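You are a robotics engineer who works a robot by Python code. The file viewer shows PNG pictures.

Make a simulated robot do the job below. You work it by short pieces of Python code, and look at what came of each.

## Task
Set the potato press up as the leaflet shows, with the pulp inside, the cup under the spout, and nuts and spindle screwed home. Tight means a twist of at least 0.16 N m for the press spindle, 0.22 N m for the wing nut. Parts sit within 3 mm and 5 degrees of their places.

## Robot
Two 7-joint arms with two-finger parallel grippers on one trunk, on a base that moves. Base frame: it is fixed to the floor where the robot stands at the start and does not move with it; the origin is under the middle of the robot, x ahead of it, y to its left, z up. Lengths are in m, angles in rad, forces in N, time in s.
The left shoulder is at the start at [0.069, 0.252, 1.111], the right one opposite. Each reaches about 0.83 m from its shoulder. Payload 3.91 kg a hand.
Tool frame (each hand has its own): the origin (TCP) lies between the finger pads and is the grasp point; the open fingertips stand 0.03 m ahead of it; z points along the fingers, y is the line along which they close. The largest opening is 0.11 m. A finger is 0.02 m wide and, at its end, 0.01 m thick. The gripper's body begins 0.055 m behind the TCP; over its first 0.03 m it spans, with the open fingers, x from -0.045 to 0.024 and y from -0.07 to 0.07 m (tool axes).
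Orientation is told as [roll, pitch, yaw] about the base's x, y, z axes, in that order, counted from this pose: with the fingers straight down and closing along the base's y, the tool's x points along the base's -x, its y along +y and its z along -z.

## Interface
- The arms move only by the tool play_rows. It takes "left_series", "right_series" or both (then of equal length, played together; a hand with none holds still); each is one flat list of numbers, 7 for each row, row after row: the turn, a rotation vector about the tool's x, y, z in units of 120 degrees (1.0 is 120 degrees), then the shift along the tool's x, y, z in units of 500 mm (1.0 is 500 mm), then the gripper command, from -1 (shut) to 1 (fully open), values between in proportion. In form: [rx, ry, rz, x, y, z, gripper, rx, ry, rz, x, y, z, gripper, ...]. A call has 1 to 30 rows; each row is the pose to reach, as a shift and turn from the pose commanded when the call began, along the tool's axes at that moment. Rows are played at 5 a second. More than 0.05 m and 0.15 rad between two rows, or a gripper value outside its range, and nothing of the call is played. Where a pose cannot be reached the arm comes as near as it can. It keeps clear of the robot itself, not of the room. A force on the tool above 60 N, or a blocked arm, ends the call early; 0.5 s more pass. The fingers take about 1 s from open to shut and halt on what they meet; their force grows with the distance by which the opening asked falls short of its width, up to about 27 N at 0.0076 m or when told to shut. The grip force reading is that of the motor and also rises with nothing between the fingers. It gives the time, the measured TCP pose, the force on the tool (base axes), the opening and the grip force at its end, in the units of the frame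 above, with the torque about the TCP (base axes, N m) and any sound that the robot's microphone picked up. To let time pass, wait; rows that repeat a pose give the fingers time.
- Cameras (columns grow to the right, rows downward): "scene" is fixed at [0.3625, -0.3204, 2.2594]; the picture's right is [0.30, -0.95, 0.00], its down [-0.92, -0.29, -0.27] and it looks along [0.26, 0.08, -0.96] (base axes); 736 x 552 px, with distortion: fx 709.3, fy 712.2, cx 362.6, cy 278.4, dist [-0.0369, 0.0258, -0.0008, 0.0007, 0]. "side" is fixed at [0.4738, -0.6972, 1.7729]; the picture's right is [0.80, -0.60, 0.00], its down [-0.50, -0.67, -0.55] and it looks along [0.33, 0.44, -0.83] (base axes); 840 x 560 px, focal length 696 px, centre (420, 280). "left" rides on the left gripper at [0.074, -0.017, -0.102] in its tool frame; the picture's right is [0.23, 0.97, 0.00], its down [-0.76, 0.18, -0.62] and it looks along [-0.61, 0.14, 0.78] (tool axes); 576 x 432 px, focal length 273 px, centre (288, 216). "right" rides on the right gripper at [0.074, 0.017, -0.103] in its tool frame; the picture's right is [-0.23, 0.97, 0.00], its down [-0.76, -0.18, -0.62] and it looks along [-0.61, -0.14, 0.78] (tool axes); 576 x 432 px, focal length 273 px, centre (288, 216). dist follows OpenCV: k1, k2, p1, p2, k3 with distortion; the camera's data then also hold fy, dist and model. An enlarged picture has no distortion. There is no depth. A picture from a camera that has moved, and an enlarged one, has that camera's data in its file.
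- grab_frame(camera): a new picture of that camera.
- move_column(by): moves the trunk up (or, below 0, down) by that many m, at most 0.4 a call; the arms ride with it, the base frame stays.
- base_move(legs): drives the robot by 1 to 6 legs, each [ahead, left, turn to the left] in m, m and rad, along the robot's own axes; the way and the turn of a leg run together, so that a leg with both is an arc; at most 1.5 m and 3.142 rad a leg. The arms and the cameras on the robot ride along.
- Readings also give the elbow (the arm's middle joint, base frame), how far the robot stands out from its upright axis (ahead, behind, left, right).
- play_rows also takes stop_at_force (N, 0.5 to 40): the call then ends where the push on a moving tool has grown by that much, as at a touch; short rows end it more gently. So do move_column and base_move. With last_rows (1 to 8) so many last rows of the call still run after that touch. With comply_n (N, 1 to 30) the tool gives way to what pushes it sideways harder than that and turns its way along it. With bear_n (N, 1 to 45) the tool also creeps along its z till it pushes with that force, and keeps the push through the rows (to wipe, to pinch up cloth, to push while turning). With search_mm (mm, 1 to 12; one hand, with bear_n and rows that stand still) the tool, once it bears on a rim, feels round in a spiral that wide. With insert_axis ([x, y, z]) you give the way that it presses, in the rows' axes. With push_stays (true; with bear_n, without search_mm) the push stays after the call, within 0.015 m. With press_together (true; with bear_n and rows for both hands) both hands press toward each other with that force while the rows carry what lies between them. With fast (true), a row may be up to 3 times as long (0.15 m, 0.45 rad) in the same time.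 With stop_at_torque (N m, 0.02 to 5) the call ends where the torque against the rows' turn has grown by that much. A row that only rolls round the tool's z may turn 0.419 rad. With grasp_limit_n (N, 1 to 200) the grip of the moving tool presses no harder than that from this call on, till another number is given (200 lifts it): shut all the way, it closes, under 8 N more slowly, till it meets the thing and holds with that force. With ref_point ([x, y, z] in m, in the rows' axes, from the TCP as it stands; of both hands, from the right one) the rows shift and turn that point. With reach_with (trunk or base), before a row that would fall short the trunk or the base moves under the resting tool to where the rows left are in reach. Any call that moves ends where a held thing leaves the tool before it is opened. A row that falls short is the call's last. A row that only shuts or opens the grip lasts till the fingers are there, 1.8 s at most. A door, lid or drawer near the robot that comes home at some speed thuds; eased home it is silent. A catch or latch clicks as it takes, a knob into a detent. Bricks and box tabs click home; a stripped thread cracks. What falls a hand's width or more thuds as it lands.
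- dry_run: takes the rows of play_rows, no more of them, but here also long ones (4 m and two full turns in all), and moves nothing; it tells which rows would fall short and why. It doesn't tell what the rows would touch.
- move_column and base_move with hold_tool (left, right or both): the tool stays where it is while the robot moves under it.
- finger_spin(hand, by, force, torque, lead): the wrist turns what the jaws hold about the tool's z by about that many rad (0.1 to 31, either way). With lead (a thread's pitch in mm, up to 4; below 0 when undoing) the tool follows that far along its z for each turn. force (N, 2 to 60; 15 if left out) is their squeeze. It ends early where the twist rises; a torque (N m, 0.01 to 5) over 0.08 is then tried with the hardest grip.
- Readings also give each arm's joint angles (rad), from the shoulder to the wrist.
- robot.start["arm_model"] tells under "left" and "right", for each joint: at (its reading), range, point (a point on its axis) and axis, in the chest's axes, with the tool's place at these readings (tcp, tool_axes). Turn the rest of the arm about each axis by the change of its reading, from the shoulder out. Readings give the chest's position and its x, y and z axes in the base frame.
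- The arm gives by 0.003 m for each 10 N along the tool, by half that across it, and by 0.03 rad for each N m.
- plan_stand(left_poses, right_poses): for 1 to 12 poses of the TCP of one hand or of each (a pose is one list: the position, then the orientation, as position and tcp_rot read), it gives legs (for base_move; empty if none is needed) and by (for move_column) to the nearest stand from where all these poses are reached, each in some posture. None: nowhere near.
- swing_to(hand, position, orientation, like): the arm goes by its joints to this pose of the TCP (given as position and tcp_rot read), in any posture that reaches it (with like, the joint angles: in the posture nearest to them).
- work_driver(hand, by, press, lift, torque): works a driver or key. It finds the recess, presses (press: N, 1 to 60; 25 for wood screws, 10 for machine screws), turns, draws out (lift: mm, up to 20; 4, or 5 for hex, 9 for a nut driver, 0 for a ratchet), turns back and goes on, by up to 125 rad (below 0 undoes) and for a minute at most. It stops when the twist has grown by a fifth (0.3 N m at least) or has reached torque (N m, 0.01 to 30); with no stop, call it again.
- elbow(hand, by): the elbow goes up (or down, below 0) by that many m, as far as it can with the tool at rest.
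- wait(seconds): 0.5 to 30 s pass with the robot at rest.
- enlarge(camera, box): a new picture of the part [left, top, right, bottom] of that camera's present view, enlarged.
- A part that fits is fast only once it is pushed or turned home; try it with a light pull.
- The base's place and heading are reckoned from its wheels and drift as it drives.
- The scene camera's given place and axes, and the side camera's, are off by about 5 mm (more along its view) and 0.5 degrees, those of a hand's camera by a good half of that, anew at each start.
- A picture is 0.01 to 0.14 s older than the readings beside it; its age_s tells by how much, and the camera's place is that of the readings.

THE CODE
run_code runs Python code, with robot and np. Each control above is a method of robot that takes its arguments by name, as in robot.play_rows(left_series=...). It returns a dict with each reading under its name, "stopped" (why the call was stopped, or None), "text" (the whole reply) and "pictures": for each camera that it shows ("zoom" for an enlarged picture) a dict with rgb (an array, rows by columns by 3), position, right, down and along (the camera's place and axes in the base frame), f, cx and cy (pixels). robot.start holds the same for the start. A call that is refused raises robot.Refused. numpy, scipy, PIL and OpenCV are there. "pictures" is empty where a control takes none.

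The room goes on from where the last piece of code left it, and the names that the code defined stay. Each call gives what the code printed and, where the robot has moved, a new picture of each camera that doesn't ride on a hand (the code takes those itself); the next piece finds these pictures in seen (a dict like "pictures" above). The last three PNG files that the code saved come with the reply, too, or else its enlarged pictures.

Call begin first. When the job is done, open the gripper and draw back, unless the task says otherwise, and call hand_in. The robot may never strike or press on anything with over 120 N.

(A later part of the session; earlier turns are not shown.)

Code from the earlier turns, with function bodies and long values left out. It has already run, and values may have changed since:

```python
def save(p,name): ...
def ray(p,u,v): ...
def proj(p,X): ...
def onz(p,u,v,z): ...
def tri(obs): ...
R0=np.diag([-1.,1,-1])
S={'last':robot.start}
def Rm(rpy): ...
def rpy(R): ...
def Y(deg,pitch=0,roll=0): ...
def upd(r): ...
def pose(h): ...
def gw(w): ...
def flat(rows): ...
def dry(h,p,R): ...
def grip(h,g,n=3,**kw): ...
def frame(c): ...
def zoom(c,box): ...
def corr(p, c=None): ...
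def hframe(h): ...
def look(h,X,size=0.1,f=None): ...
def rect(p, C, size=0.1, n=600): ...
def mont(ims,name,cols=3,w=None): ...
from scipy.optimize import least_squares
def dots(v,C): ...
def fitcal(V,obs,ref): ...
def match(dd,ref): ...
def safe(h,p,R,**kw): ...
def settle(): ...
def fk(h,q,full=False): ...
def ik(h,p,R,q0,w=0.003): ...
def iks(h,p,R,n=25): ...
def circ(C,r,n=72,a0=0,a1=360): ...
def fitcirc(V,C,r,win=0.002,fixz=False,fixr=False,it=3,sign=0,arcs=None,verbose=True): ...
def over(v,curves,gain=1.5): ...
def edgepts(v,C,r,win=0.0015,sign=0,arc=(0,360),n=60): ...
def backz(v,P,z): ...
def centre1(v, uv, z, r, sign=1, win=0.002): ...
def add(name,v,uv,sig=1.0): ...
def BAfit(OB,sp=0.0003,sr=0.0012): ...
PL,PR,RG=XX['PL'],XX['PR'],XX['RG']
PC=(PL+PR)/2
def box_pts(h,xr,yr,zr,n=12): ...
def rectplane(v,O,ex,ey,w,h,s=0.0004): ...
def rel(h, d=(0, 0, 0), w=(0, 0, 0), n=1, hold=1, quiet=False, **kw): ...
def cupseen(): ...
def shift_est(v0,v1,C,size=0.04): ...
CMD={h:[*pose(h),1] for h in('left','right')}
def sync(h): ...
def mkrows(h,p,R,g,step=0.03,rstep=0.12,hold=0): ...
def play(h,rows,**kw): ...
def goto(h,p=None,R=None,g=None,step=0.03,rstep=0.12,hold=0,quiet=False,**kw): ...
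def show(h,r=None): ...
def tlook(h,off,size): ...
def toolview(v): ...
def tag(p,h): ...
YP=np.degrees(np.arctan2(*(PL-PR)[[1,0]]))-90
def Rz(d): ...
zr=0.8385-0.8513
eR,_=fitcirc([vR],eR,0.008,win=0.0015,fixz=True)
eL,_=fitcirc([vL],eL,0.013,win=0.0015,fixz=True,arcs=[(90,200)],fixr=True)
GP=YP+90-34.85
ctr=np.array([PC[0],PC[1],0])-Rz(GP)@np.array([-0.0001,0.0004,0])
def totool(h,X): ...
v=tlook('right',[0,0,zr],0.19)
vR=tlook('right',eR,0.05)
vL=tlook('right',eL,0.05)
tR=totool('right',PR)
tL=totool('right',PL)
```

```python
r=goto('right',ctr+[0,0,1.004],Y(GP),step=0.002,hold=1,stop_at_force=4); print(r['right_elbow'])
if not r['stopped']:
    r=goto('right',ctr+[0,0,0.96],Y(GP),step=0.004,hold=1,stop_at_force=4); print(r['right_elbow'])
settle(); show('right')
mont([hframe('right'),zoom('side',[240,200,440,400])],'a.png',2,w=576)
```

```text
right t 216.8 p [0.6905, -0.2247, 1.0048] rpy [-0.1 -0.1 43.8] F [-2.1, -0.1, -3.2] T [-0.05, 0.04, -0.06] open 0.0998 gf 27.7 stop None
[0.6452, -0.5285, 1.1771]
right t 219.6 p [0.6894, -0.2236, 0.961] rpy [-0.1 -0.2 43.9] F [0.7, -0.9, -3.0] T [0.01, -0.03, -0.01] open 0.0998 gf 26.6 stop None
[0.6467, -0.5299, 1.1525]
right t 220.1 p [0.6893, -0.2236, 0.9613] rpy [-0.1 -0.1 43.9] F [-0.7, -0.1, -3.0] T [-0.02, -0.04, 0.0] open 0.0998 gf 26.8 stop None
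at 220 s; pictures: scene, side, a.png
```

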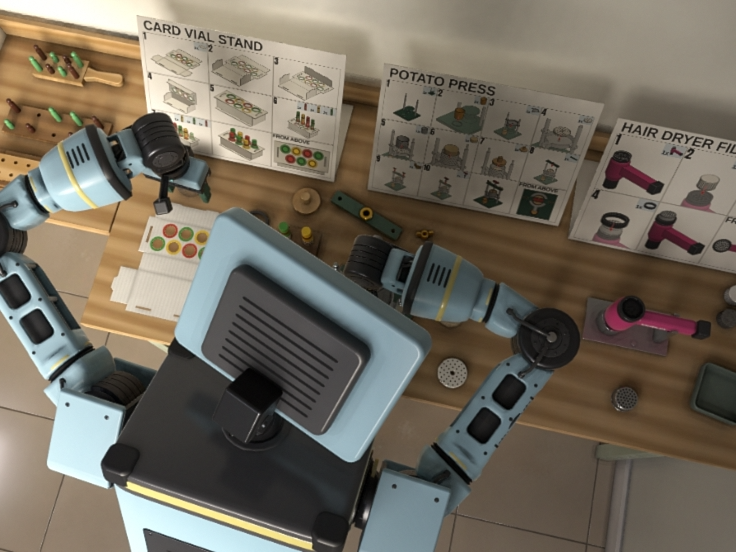

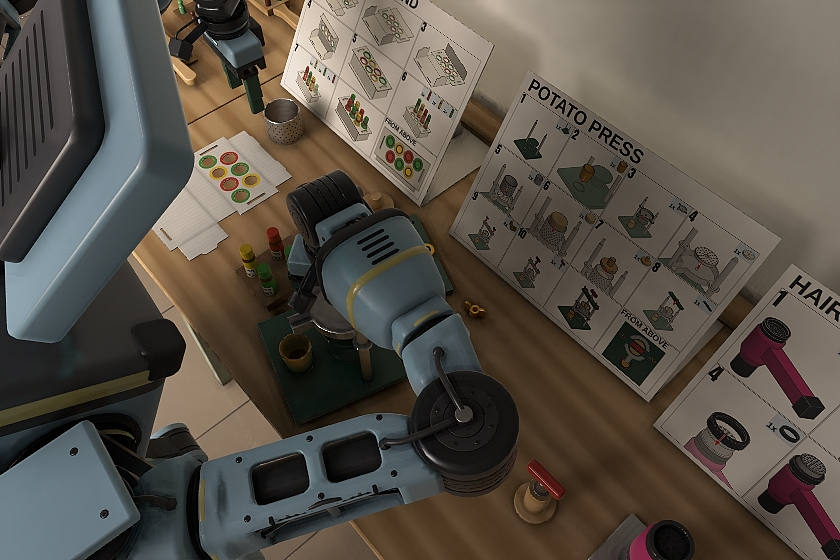

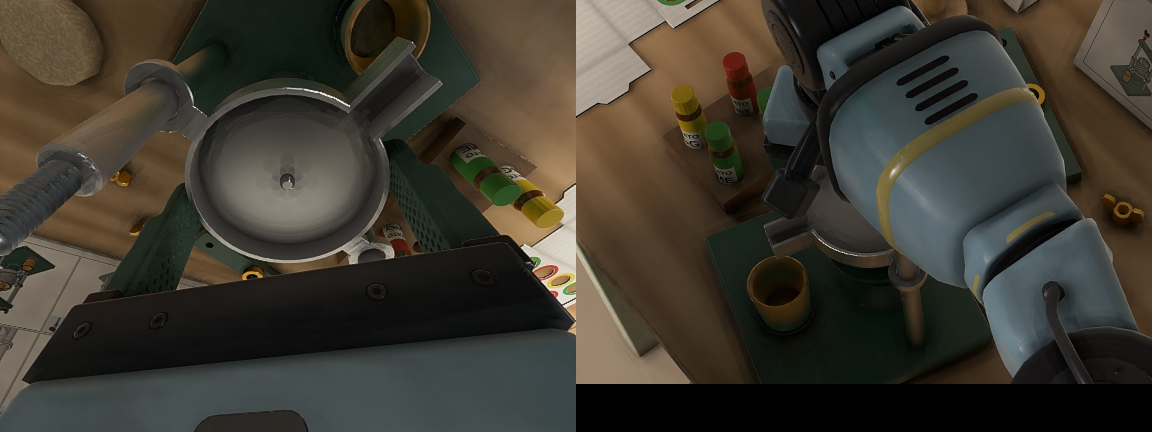

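```python
r=goto('right',ctr+[0,0,0.932],Y(GP),step=0.004,hold=1,stop_at_force=4); print(r['right_elbow'])
if not r['stopped']:
    r=goto('right',ctr+[0,0,0.917],Y(GP),step=0.0015,hold=1,stop_at_force=4); print(r['right_elbow'])
r=settle(); show('right'); print(r['right_mean force'])
mont([hframe('right'),zoom('side',[240,200,440,400])],'a.png',2,w=576)
```

```text
right t 222.2 p [0.6899, -0.2235, 0.9305] rpy [-0.1 -0.1 43.9] F [-0.6, -0.1, -3.0] T [0.03, -0.02, -0.03] open 0.0998 gf 27.0 stop None
[0.6479, -0.5273, 1.1381]
right t 224.2 p [0.6897, -0.2237, 0.9224] rpy [-0.1 -0.1 43.9] F [-0.6, -0.3, -2.5] T [-0.01, -0.04, 0.0] open 0.0998 gf 27.3 stop stopped in row 8 (right hand): the force on the tool changed by as much as was asked; the commanded pose now lies on the row's line, as far along as the tool got
[0.6493, -0.5282, 1.1319]
right t 224.7 p [0.6898, -0.2236, 0.9224] rpy [-0.1 -0.1 43.9] F [-0.2, 0.1, -2.4] T [-0.05, -0.04, -0.02] open 0.0998 gf 26.9 stop None
[-0.2, -0.34, -2.71]
at 225 s; pictures: scene, side, a.png
```

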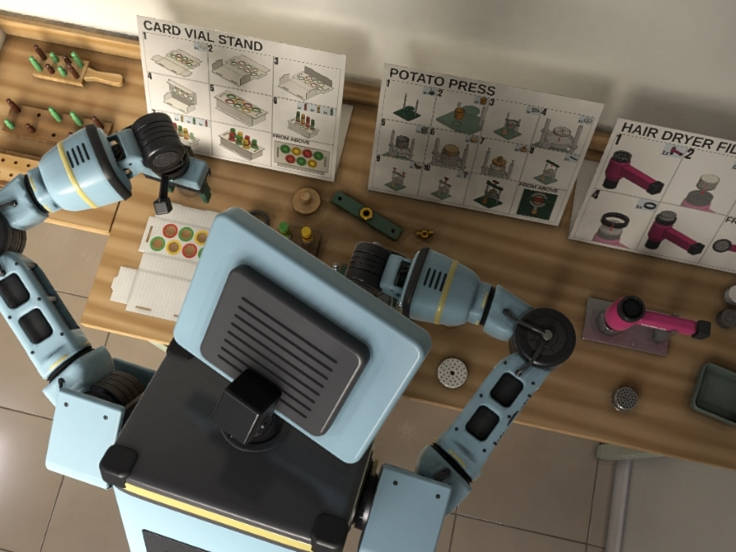

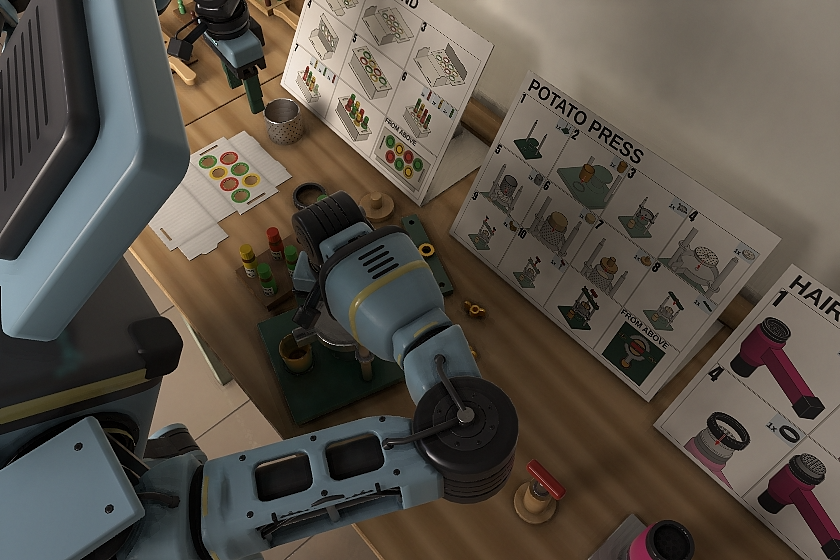

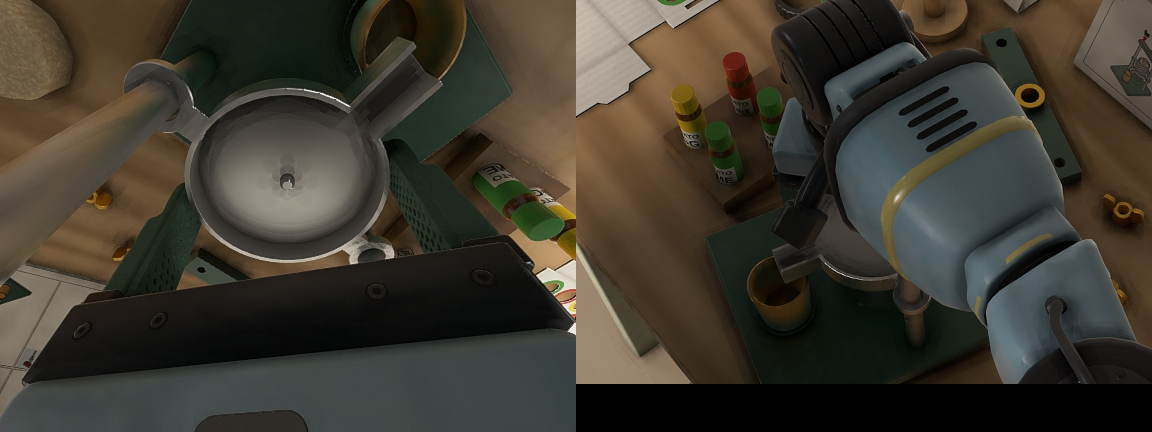

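```python
grip('right',1,n=3)
p=CMD['right'][0].copy()
goto('right',[p[0],p[1],0.96],Y(GP),step=0.005,hold=1,stop_at_force=4); settle()
TZ=0.8915
w1=look('right',[PC[0],PC[1],TZ+0.012],0.13); pg1=look('right',[PC[0],PC[1],TZ+0.008],0.04)
goto('right',[p[0],p[1],1.10],Y(GP),step=0.015,hold=1); settle()
w2=look('right',[PC[0],PC[1],TZ+0.012],0.16); pg2=look('right',[PC[0],PC[1],TZ+0.008],0.04)
C,r_=fitcirc([w1,w2],[PC[0],PC[1],TZ+0.018],0.050,win=0.0015,fixr=True)
mont([over(w,[circ(C,0.05),circ([PC[0],PC[1],TZ+0.0077],0.002,12)],1.2) for w in(w1,w2,pg1,pg2)],'a.png',2)
```

```text
right t 225.7 p [0.6896, -0.2241, 0.9224] rpy [-0.1 -0.1 43.9] F [0.0, 0.2, 0.5] T [-0.01, 0.0, 0.0] open 0.1101 gf 0.1 stop None
right t 227.8 p [0.6909, -0.2241, 0.9611] rpy [-0.1 -0.1 43.5] F [-0.5, -0.2, 1.2] T [0.03, -0.01, -0.01] open 0.1101 gf 0.0 stop None
right t 230.8 p [0.6914, -0.2231, 1.1017] rpy [ 0.  -0.1 43.9] F [0.1, -0.2, 0.0] T [-0.02, -0.02, 0.02] open 0.1101 gf 0.0 stop None
circle [ 0.6899 -0.2239  0.9101] r 0.05 med 0.101 n 134
at 231 s; pictures: scene, side, a.png
```

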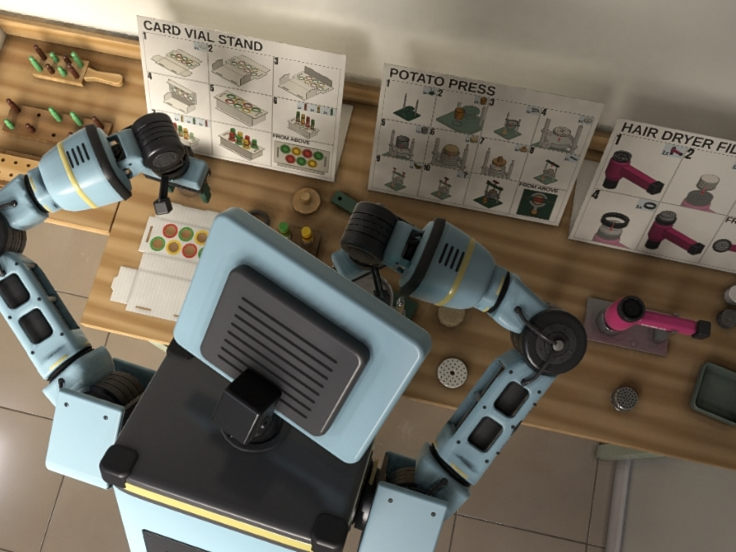

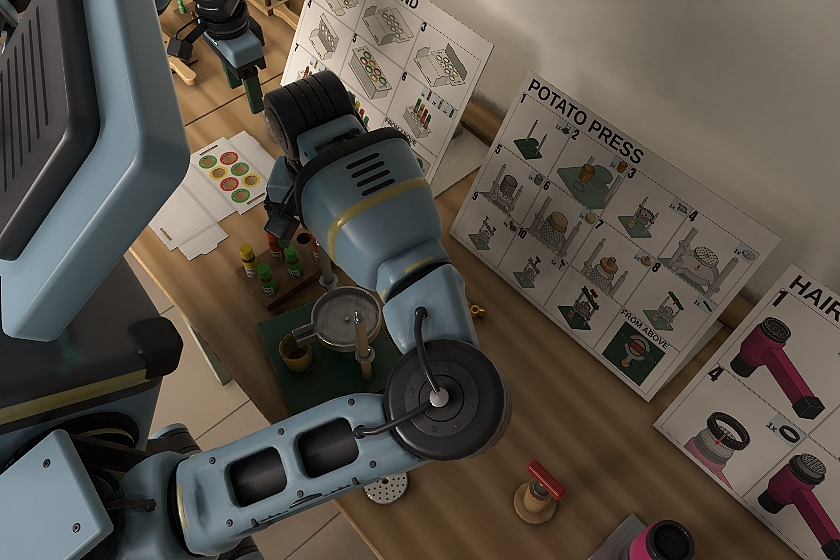

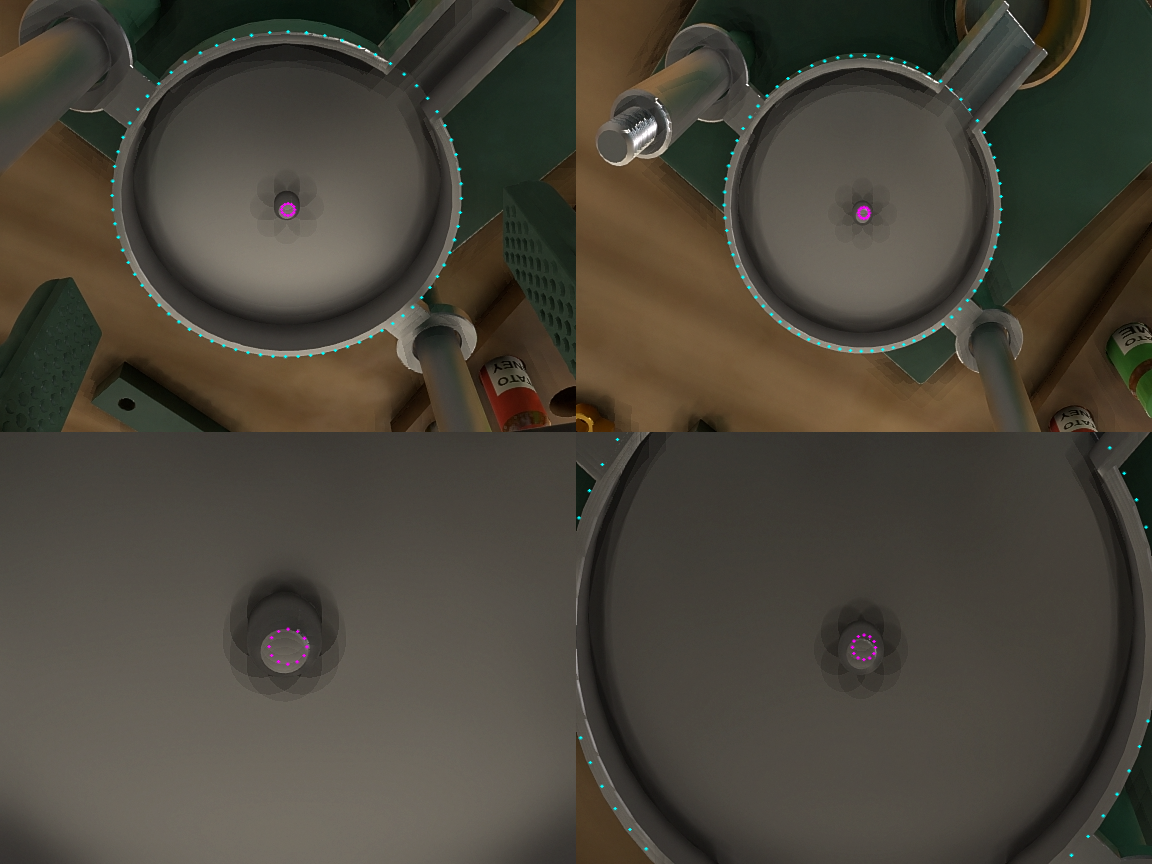

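```python
PEG=np.array([0.6900,-0.2237,0.8995])
DC=np.array([0.6098,-0.4293,0.830])
safe('right',[0.63,-0.43,1.10],Y(GP),g=gw(0.08))
safe('right',[DC[0],DC[1],0.89],Y(GP),step=0.02,hold=1); settle()
v=look('right',DC,0.09); d=dots(v,DC); c=np.mean([x for _,x in d],0); print(len(d),c)
DC[:2]=(DC[:2]+c[:2])/2
goto('right',[DC[0],DC[1],0.8522],Y(GP),step=0.004,hold=1,stop_at_force=4)
grip('right',-1,n=5,grasp_limit_n=20); settle()
v0=tlook('right',[0,0,-0.022],0.09)
goto('right',[DC[0],DC[1],0.865],Y(GP),step=0.003,hold=1); r=settle(); show('right'); print(r['right_mean force'])
v1=tlook('right',[0,0,-0.022],0.09)
mont([v0,v1],'a.png',2)
```

```text
right t 233.3 p [0.6291, -0.4315, 1.0961] rpy [ 0.2 -0.2 44. ] F [-0.3, -0.5, -0.2] T [-0.03, -0.01, 0.01] open 0.08 gf 0.1 stop None
right t 235.9 p [0.6078, -0.4261, 0.8925] rpy [ 0.2 -0.1 43.4] F [0.3, 0.7, 0.4] T [0.02, 0.0, 0.0] open 0.08 gf 0.0 stop None
36 [ 0.6102 -0.4285  0.83  ]
right t 238.9 p [0.6088, -0.4296, 0.8529] rpy [ 0.2 -0.1 43.4] F [-0.4, -0.4, 0.5] T [0.05, -0.01, -0.02] open 0.08 gf 0.1 stop None
right t 240.6 p [0.6086, -0.4297, 0.8528] rpy [ 0.2 -0.1 43.4] F [0.5, 0.2, 0.3] T [0.03, -0.01, -0.01] open 0.0583 gf 16.1 stop None
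right t 242.4 p [0.6103, -0.4292, 0.8665] rpy [ 0.2 -0.1 43.4] F [-0.6, -1.4, -0.6] T [-0.02, -0.01, -0.02] open 0.0583 gf 15.9 stop None
right t 242.9 p [0.6104, -0.4294, 0.8663] rpy [ 0.2 -0.1 43.4] F [-0.1, 0.2, 0.2] T [-0.01, 0.01, 0.02] open 0.0583 gf 15.4 stop None
[0.03, -0.1, 0.03]
at 243 s; pictures: scene, side, a.png
```

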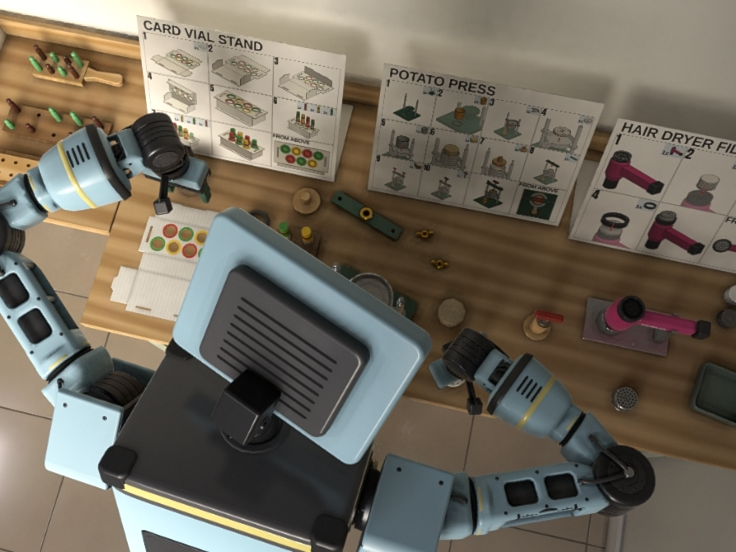

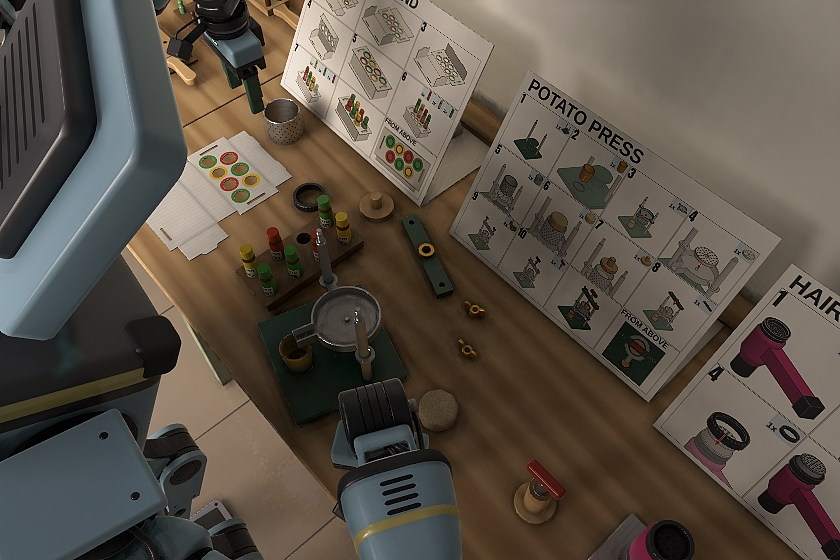

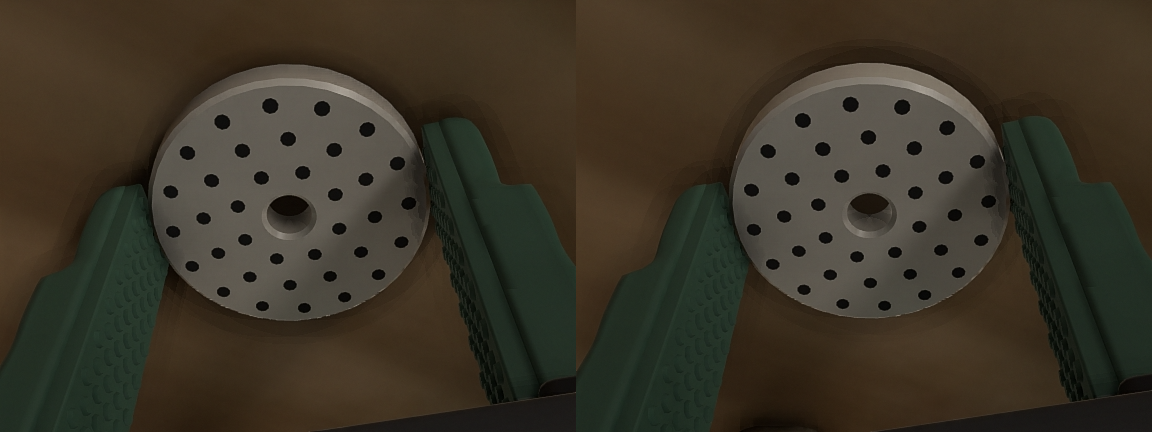

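```python
def discpose(v,C):
    d=dots(v,np.array(C)); uv=np.array([u for u,_ in d]); X=np.array([x for _,x in d]); c=X.mean(0)
    rr=np.linalg.norm(X[:,:2]-c[:2],axis=1); rn=np.array([0.011,0.018,0.025])[np.argmin(np.abs(rr[:,None]-[0.011,0.018,0.025]),1)]
    D_=np.array([ray(v,*u)[1] for u in uv]); o=v['position']
    def res(x):
        n=np.array([x[3],x[4],1.]); t=((x[:3]-o)@n)/(D_@n); P=o+D_*t[:,None]
        return (np.linalg.norm(P-x[:3],axis=1)-rn)*1000
    s=least_squares(res,np.r_[c,0,0],x_scale=[.001]*3+[.01]*2); print('disc',len(d),s.x[:3],'tilt',np.degrees(s.x[3:]),'rms',s.fun.std()); return s.x
goto('right',[DC[0],DC[1],0.92],Y(GP),step=0.01)
safe('right',[0.63,-0.42,1.09],Y(GP),step=0.02)
safe('right',[PEG[0],PEG[1],1.09],Y(GP),step=0.02)
goto('right',[PEG[0],PEG[1],0.97],Y(GP),step=0.012,hold=1,stop_at_force=4); settle()
v=tlook('right',[0,0,-0.022],0.09); x=discpose(v,[0.001,0,-0.0225]); offd=x[:3]
w=tlook('right',[0,0,-0.05],0.15); t=totool('right',PEG); print(t)
mont([v,over(w,[circ(t+[0,0,0.0105],0.05)])],'a.png',2)
```

```text
right t 244.5 p [0.6088, -0.4281, 0.9198] rpy [ 0.1 -0.1 43.7] F [-0.1, -0.3, -0.6] T [-0.02, 0.02, 0.06] open 0.0583 gf 16.1 stop None
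right t 246.7 p [0.627, -0.4188, 1.0887] rpy [ 0.   0.1 43.9] F [-0.4, -0.1, 0.2] T [0.01, -0.02, 0.0] open 0.0583 gf 15.9 stop None
right t 249.4 p [0.6887, -0.2234, 1.0906] rpy [ 0.1  0.  43.8] F [0.4, -0.3, -0.5] T [0.0, -0.03, 0.01] open 0.0583 gf 15.7 stop None
right t 254.7 p [0.6912, -0.2249, 0.9705] rpy [ 0.2 -0.1 43.9] F [0.4, -0.2, -0.3] T [0.01, -0.02, 0.01] open 0.0583 gf 16.1 stop None
disc 35 [ 0.0012  0.0003 -0.0224] tilt [0.0106 0.0771] rms 0.014966206427651084
[ 0.      0.0016 -0.0711]
at 255 s; pictures: scene, side, a.png
```

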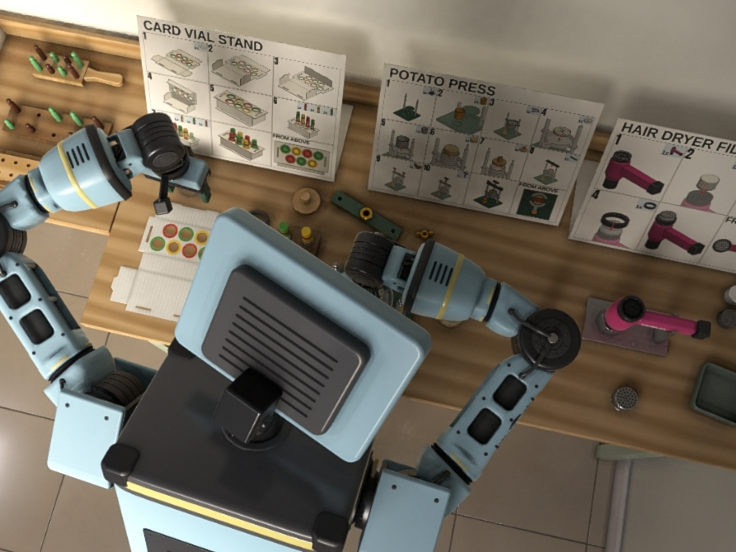

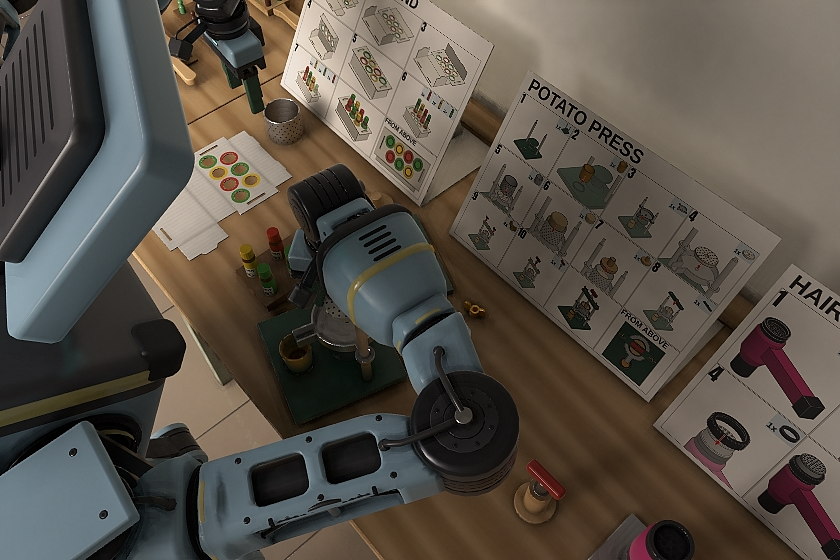

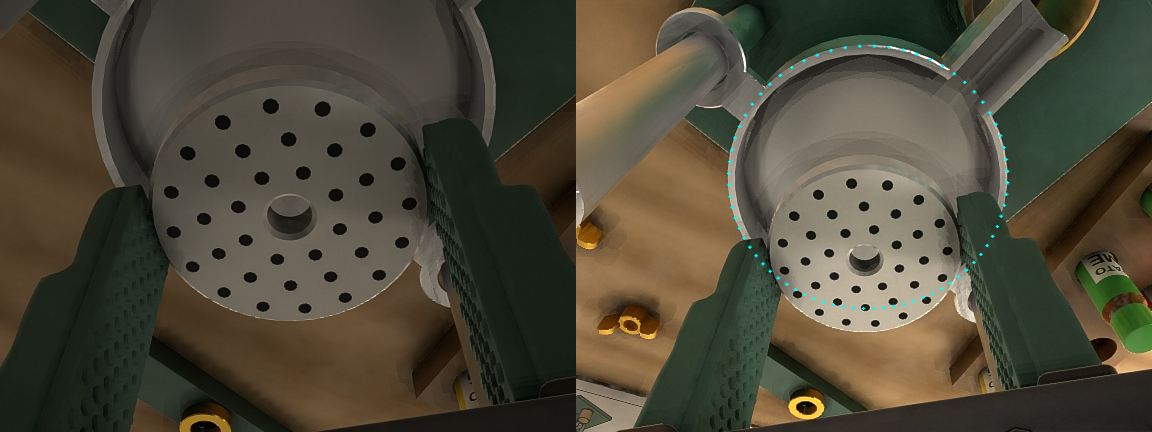

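```python
tg=np.array([PEG[0],PEG[1],0])-Rz(GP)@np.array([offd[0],offd[1],0])
goto('right',tg+[0,0,0.937],Y(GP),step=0.005,hold=1,stop_at_force=3); settle()
w=tlook('right',[0,0,-0.027],0.14); t=totool('right',[PEG[0],PEG[1],0.9098])
C,r_=fitcirc([w],t,0.050,win=0.002,fixr=True,fixz=True,arcs=[(120,260)])
C2,r_=fitcirc([w],C,0.0474,win=0.001,fixr=True,fixz=True,arcs=[(120,260)])
print(t,offd)
mont([over(w,[circ(C,0.05),circ(C2,0.0474)])],'a.png',1)
```

```text
right t 257.0 p [0.6889, -0.224, 0.9352] rpy [ 0.1  0.1 43.9] F [-0.8, -0.1, -0.7] T [0.01, -0.03, -0.01] open 0.0583 gf 16.3 stop None
circle [ 0.0004  0.     -0.0256] r 0.05 med 0.061 n 83
circle [ 0.0004 -0.     -0.0256] r 0.0474 med 0.062 n 88
[ 0.0012 -0.0005 -0.0256] [ 0.0012  0.0003 -0.0224]
at 258 s; pictures: scene, side, a.png
```

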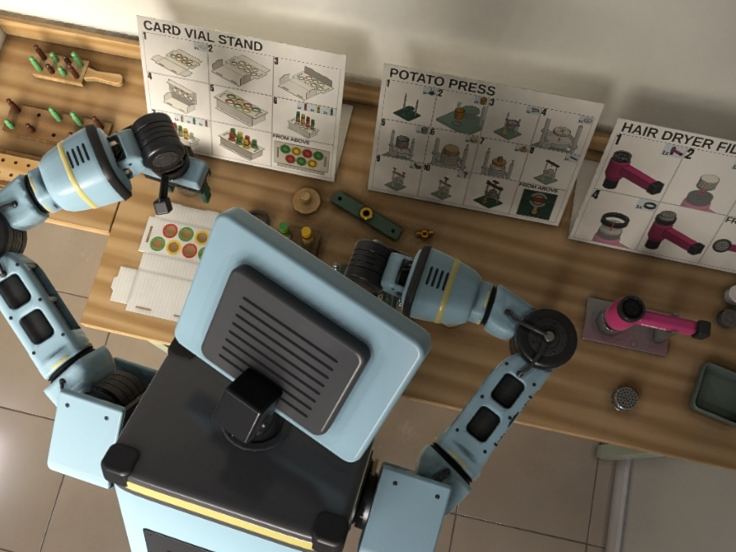

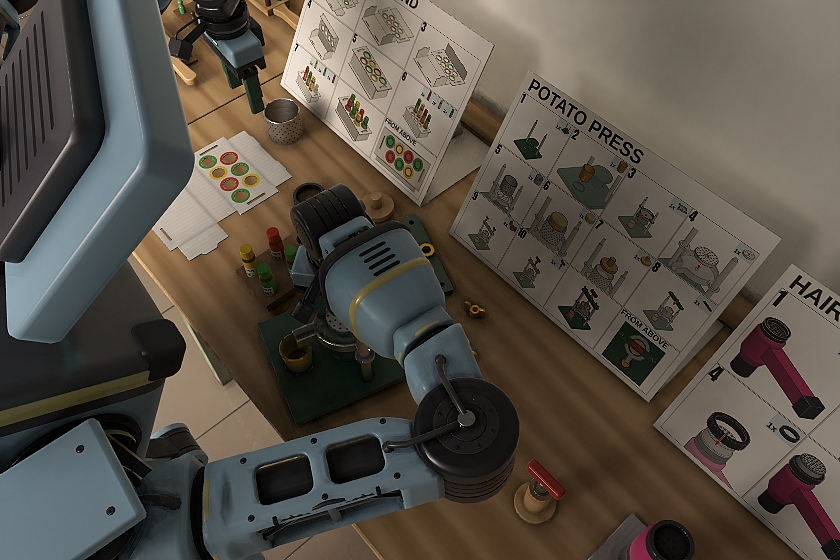

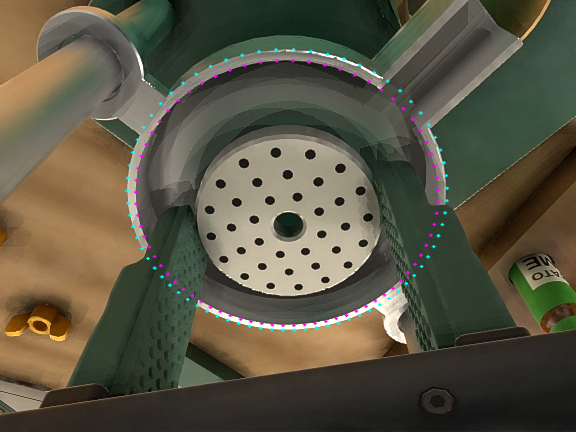

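```python
tg2=tg+Rz(GP)@np.array([-0.0004,-0.0001,0])
r=goto('right',tg2+[0,0,0.922],Y(GP),step=0.0012,hold=1,stop_at_force=3); settle(); show('right')
w=tlook('right',[0,0,-0.022],0.14); t=totool('right',[PEG[0],PEG[1],0.9098])
C,r_=fitcirc([w],t,0.050,win=0.002,fixr=True,arcs=[(0,360)])
v=tlook('right',[0,0,-0.022],0.09); x=discpose(v,[0.001,0,-0.0225])
mont([over(w,[circ(C,0.05)]),v],'a.png',2)
```

```text
right t 260.5 p [0.6903, -0.2248, 0.9272] rpy [ 0.1 -0.1 43.7] F [-0.4, -0.6, 0.6] T [0.01, 0.0, 0.04] open 0.0583 gf 15.4 stop stopped in row 12 (right hand): the force on the tool changed by as much as was asked; the commanded pose now lies on the row's line, as far along as the tool got
right t 261.0 p [0.6903, -0.2248, 0.9272] rpy [ 0.1 -0.1 43.7] F [0.0, -0.3, 0.3] T [-0.04, -0.03, -0.01] open 0.0583 gf 16.5 stop None
circle [ 0.0012  0.0008 -0.0167] r 0.05 med 0.067 n 82
disc 36 [ 0.0012  0.0003 -0.0224] tilt [0.1113 0.0782] rms 0.016141024151215072
at 261 s; pictures: scene, side, a.png
```

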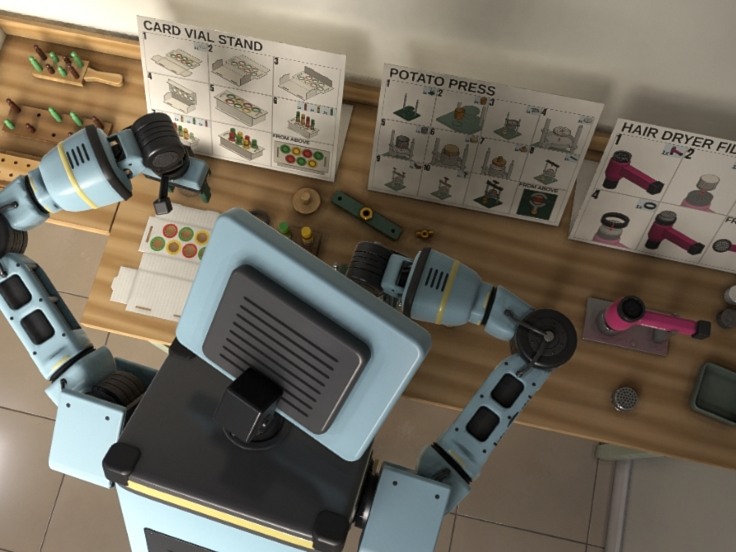

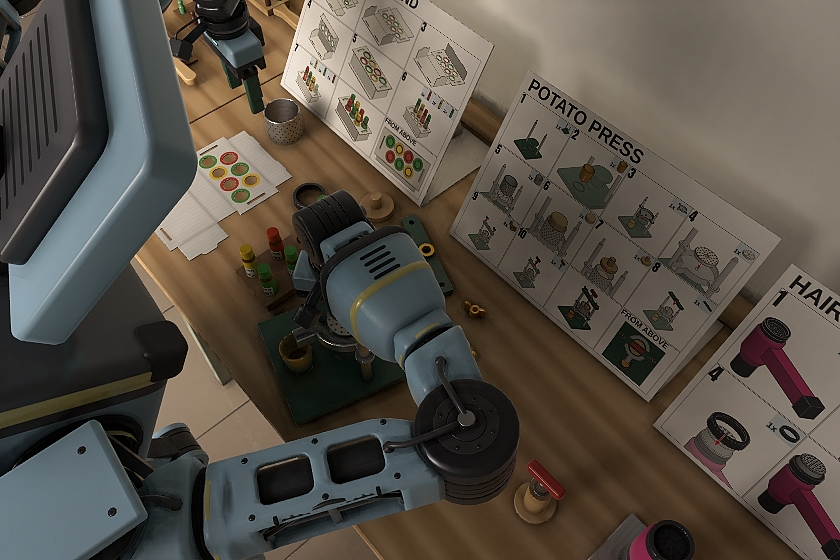

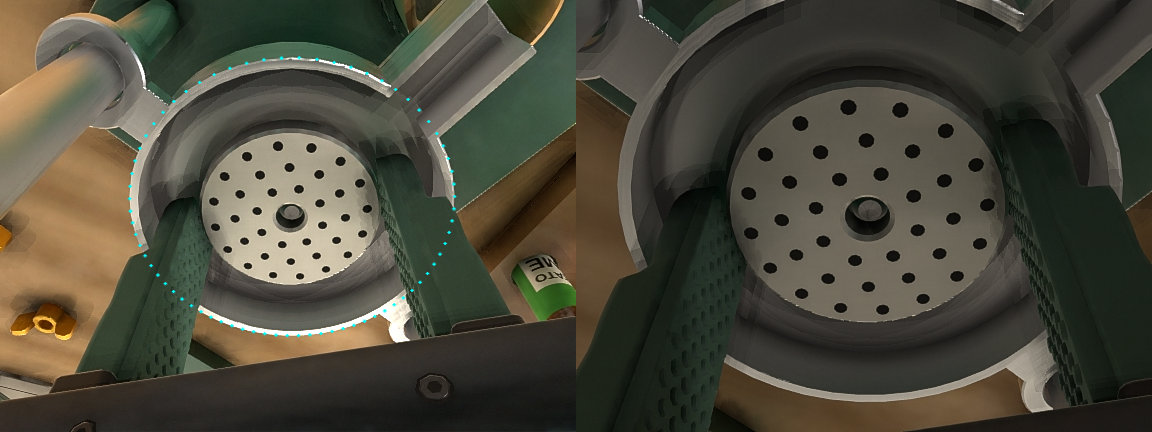

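```python
grip('right',gw(0.065),n=3)
p=CMD['right'][0].copy()
goto('right',[p[0],p[1],0.96],Y(GP),step=0.005,hold=1,stop_at_force=4); settle()
v=look('right',[PEG[0],PEG[1],0.9045],0.09); xd=discpose(v,[PEG[0],PEG[1],0.9045])
goto('right',[p[0],p[1],1.10],Y(GP),step=0.015,hold=1); settle()
v2=look('right',[PEG[0],PEG[1],0.9045],0.09); xd2=discpose(v2,[PEG[0],PEG[1],0.9045])
safe('right',[0.73,-0.45,1.09],Y(GP))
sync('left')
GL=YP-55; print(GL)
BAc=np.array([0.8425,0.2295,0.877])
safe('left',[0.83,0.22,1.0],Y(0),g=gw(0.09))
safe('left',[BAc[0],BAc[1],0.93],Y(0),step=0.015,hold=1); settle()
b=look('left',BAc-[0,0,0.02],0.13)
C,r_=fitcirc([b],BAc,0.0308,win=0.0015,fixz=True,sign=1); C2,r2=fitcirc([b],BAc,0.033,win=0.001,fixz=True,sign=-1)
mont([v,v2,hframe('left'),over(b,[circ(C,r_),circ(C2,r2),circ([C[0],C[1],0.8205],r2)],1)],'a.png',2)
```

```text
right t 262.1 p [0.6904, -0.2248, 0.9272] rpy [ 0.1 -0.1 43.7] F [-0.4, -0.3, -0.2] T [-0.02, -0.01, 0.0] open 0.0654 gf 0.2 stop None
right t 264.1 p [0.6877, -0.2253, 0.9597] rpy [-0.3  0.1 44. ] F [0.4, 0.4, 0.1] T [0.03, 0.0, -0.02] open 0.0654 gf 0.1 stop None
disc 36 [ 0.6897 -0.2237  0.9049] tilt [ 0.0258 -0.0202] rms 0.012278874888835578
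right t 267.4 p [0.6905, -0.2254, 1.099] rpy [ 0.1  0.1 43.3] F [-1.0, -1.0, 0.5] T [-0.01, -0.01, 0.02] open 0.0654 gf 0.0 stop None
disc 36 [ 0.6901 -0.225   0.9044] tilt [-0.0607 -0.0126] rms 0.010679473147528571
right t 269.9 p [0.7284, -0.4485, 1.0901] rpy [ 0.1 -0.1 43.6] F [0.2, 0.2, 0.5] T [0.0, -0.02, 0.0] open 0.0654 gf 0.0 stop None
-66.3975960181417
left t 271.2 p [0.8306, 0.2192, 0.9997] rpy [-0.2  0.  -0.1] F [-0.7, -0.5, 0.0] T [0.0, 0.0, -0.01] open 0.0903 gf 0.0 stop None
left t 272.7 p [0.8407, 0.2301, 0.9319] rpy [ 0.1 -0.1  0.3] F [-0.3, -0.5, -0.2] T [0.02, 0.02, -0.02] open 0.0903 gf 0.0 stop None
circle [0.8419 0.2302 0.877 ] r 0.03077 med 0.045 n 80
circle [0.8423 0.2302 0.877 ] r 0.03301 med 0.089 n 66
at 273 s; pictures: scene, side, a.png
```

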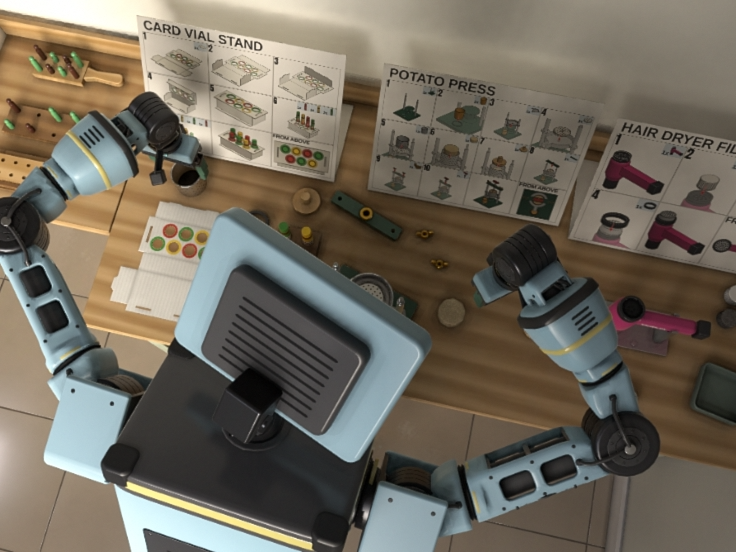

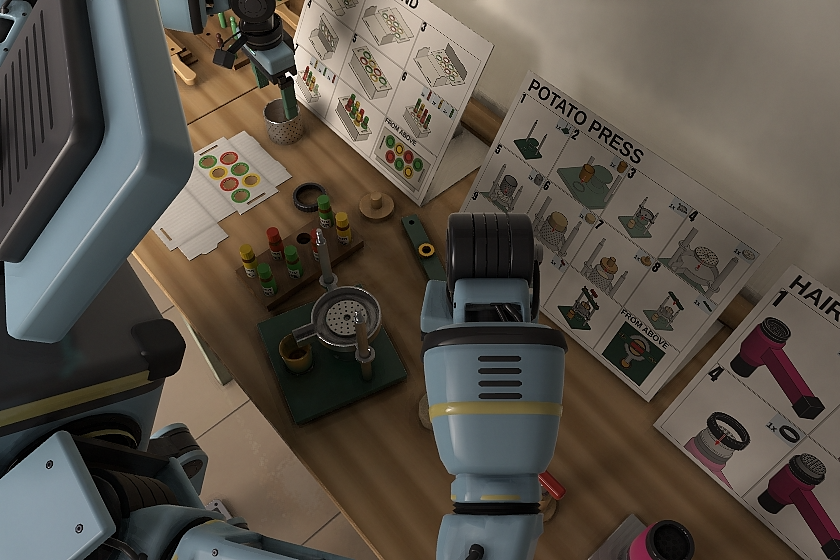

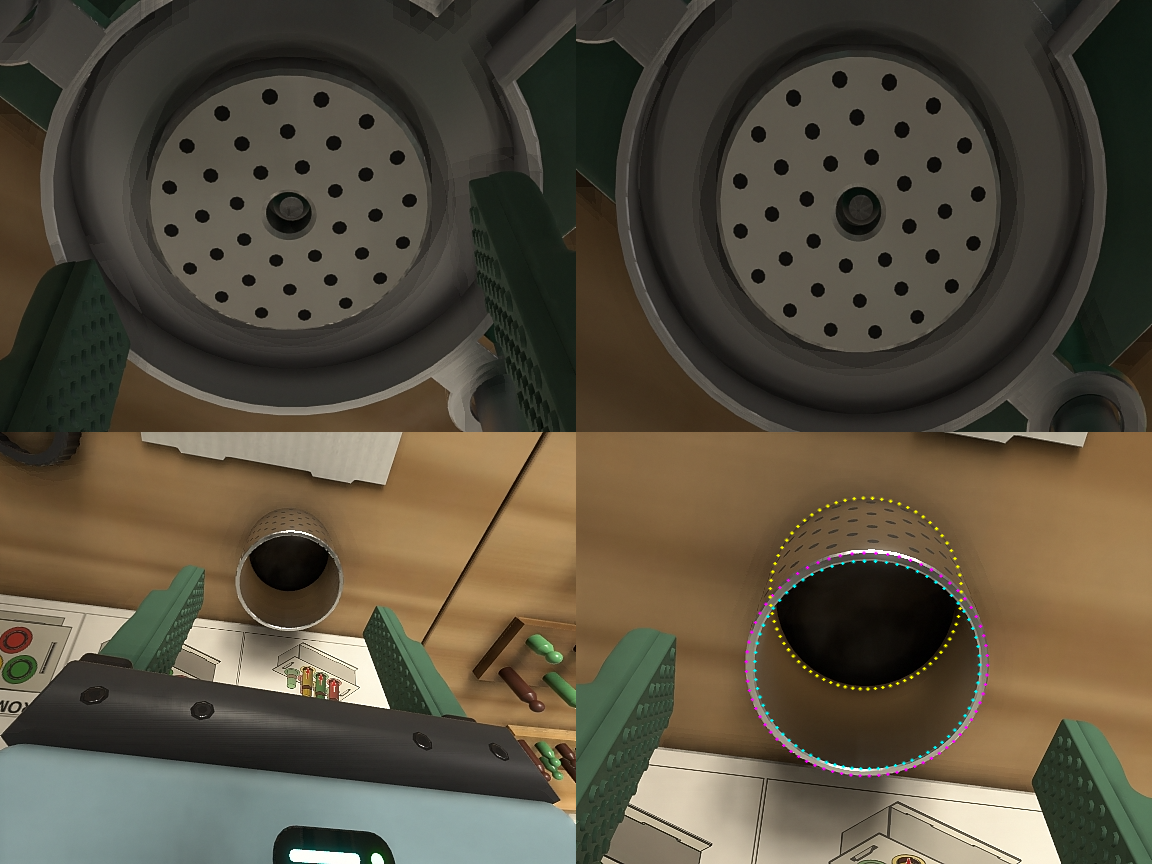

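```python
DS=np.array([0.6899,-0.2240,0.9047])
BAc=np.array([0.8423,0.2300,0.877])
goto('left',[BAc[0],BAc[1],0.874],Y(0),step=0.006,hold=1,stop_at_force=4)
grip('left',-1,n=5,grasp_limit_n=22); settle(); zg=pose('left')[0][2]
v0=tlook('left',[0,0,-0.02],0.12)
goto('left',[BAc[0],BAc[1],0.886],Y(0),step=0.003,hold=1); r=settle(); show('left'); print(r['left_mean force'])
v1=tlook('left',[0,0,-0.02],0.12)
mont([v0,v1],'a.png',2)
```

```text
left t 276.1 p [0.8424, 0.2302, 0.8751] rpy [ 0.1 -0.1  0.3] F [0.0, -0.9, 0.0] T [-0.01, 0.02, -0.01] open 0.0903 gf 0.1 stop None
left t 278.1 p [0.8425, 0.2301, 0.8753] rpy [ 0.1 -0.1  0.3] F [-0.5, -0.3, 0.4] T [-0.02, 0.02, -0.02] open 0.0656 gf 21.8 stop None
left t 280.0 p [0.8419, 0.2298, 0.8846] rpy [ 0.1 -0.1  0.3] F [0.1, -0.6, -1.1] T [-0.02, 0.06, 0.01] open 0.0656 gf 21.6 stop None
left t 280.5 p [0.8419, 0.2299, 0.8842] rpy [ 0.1 -0.1  0.3] F [0.5, 0.3, -0.9] T [-0.04, 0.0, -0.01] open 0.0656 gf 21.2 stop None
[0.27, -0.42, -1.13]
at 281 s; pictures: scene, side, a.png
```

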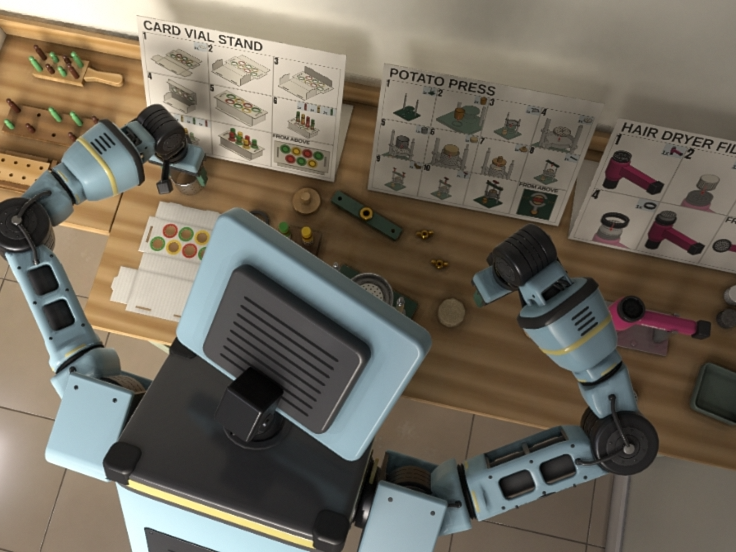

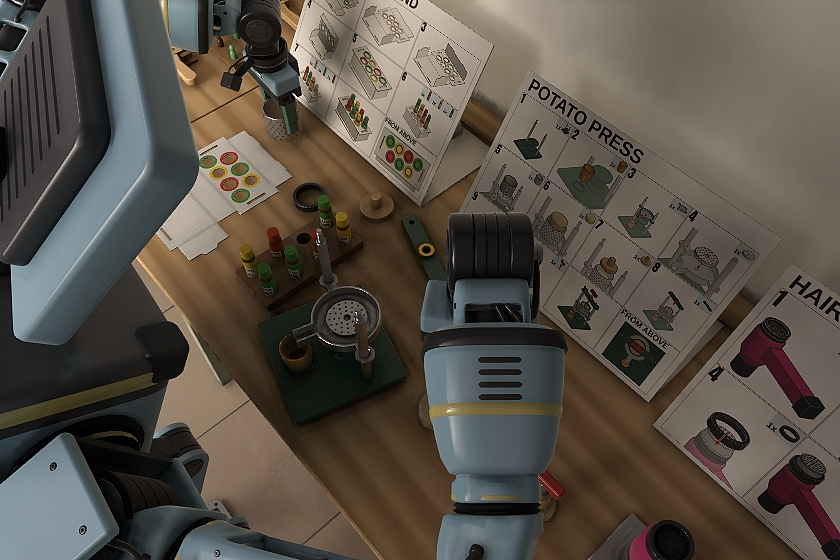

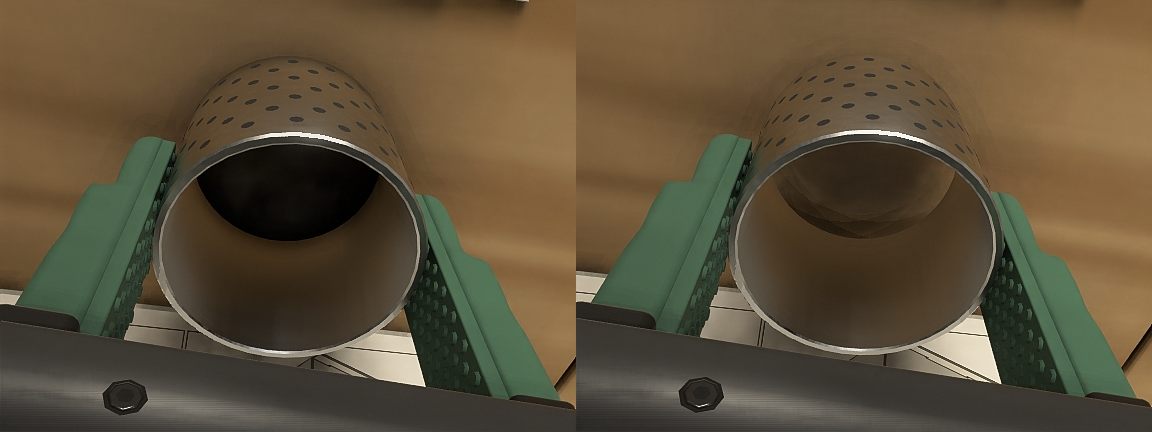

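```python
Ct0,_=fitcirc([v0],[0,0,0.002],0.0305,win=0.0012,fixr=True,sign=1)
Cb0,rb0=fitcirc([v0],[0,0,0.8205-zg],0.0305,win=0.0015,fixz=True,fixr=True,arcs=[(-50,50)])
goto('left',[0.835,0.225,0.94],Y(0),step=0.01)
safe('left',[0.76,0.10,1.115],Y(GL),step=0.02)
safe('left',[DS[0],DS[1],1.115],Y(GL),step=0.02)
goto('left',[DS[0],DS[1],0.98],Y(GL),step=0.012,hold=1,stop_at_force=4); settle(); print(S['last']['left_elbow'])
v=tlook('left',[0,0,-0.03],0.14)
Ct,_=fitcirc([v],Ct0,0.0305,win=0.0012,fixr=True,sign=1)
Cb,_=fitcirc([v],Cb0,0.0305,win=0.0015,fixz=True,fixr=True,arcs=[(-50,50)])
t=totool('left',DS); print(t)
mont([over(v0,[circ(Ct0,0.0305),circ(Cb0,0.0305)],1),over(v,[circ(Ct,0.0305),circ(Cb,0.0305),circ(t,0.0293),circ(t+[0,0,0.0052],0.05)],1)],'a.png',2)
```

```text
circle [-0.0006 -0.0002  0.0028] r 0.0305 med 0.035 n 69
circle [ 0.0016  0.0001 -0.0548] r 0.0305 med 0.097 n 90
left t 282.4 p [0.8355, 0.2227, 0.9409] rpy [ 0.1 -0.2 -0.2] F [0.8, 0.3, -1.8] T [0.04, 0.01, 0.0] open 0.0656 gf 21.6 stop None
left t 285.2 p [0.7594, 0.0998, 1.1138] rpy [  0.1   0.1 -66.3] F [-0.1, -0.1, -0.5] T [0.0, 0.01, 0.0] open 0.0656 gf 21.6 stop None
left t 289.1 p [0.6907, -0.2242, 1.1151] rpy [  0.1   0.1 -66.2] F [-1.1, -0.2, 0.0] T [-0.03, -0.03, 0.01] open 0.0656 gf 21.3 stop None
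left t 294.8 p [0.689, -0.2239, 0.9795] rpy [  0.1   0.1 -66.3] F [0.0, 0.1, -1.6] T [0.0, -0.01, -0.04] open 0.0656 gf 21.5 stop None
[0.6549, 0.0784, 1.2246]
circle [-0.0004 -0.0002  0.0027] r 0.0305 med 0.093 n 72
circle [ 0.0016 -0.0001 -0.0548] r 0.0305 med 0.109 n 90
[ 0.0004  0.0003 -0.075 ]
at 295 s; pictures: scene, side, a.png
```

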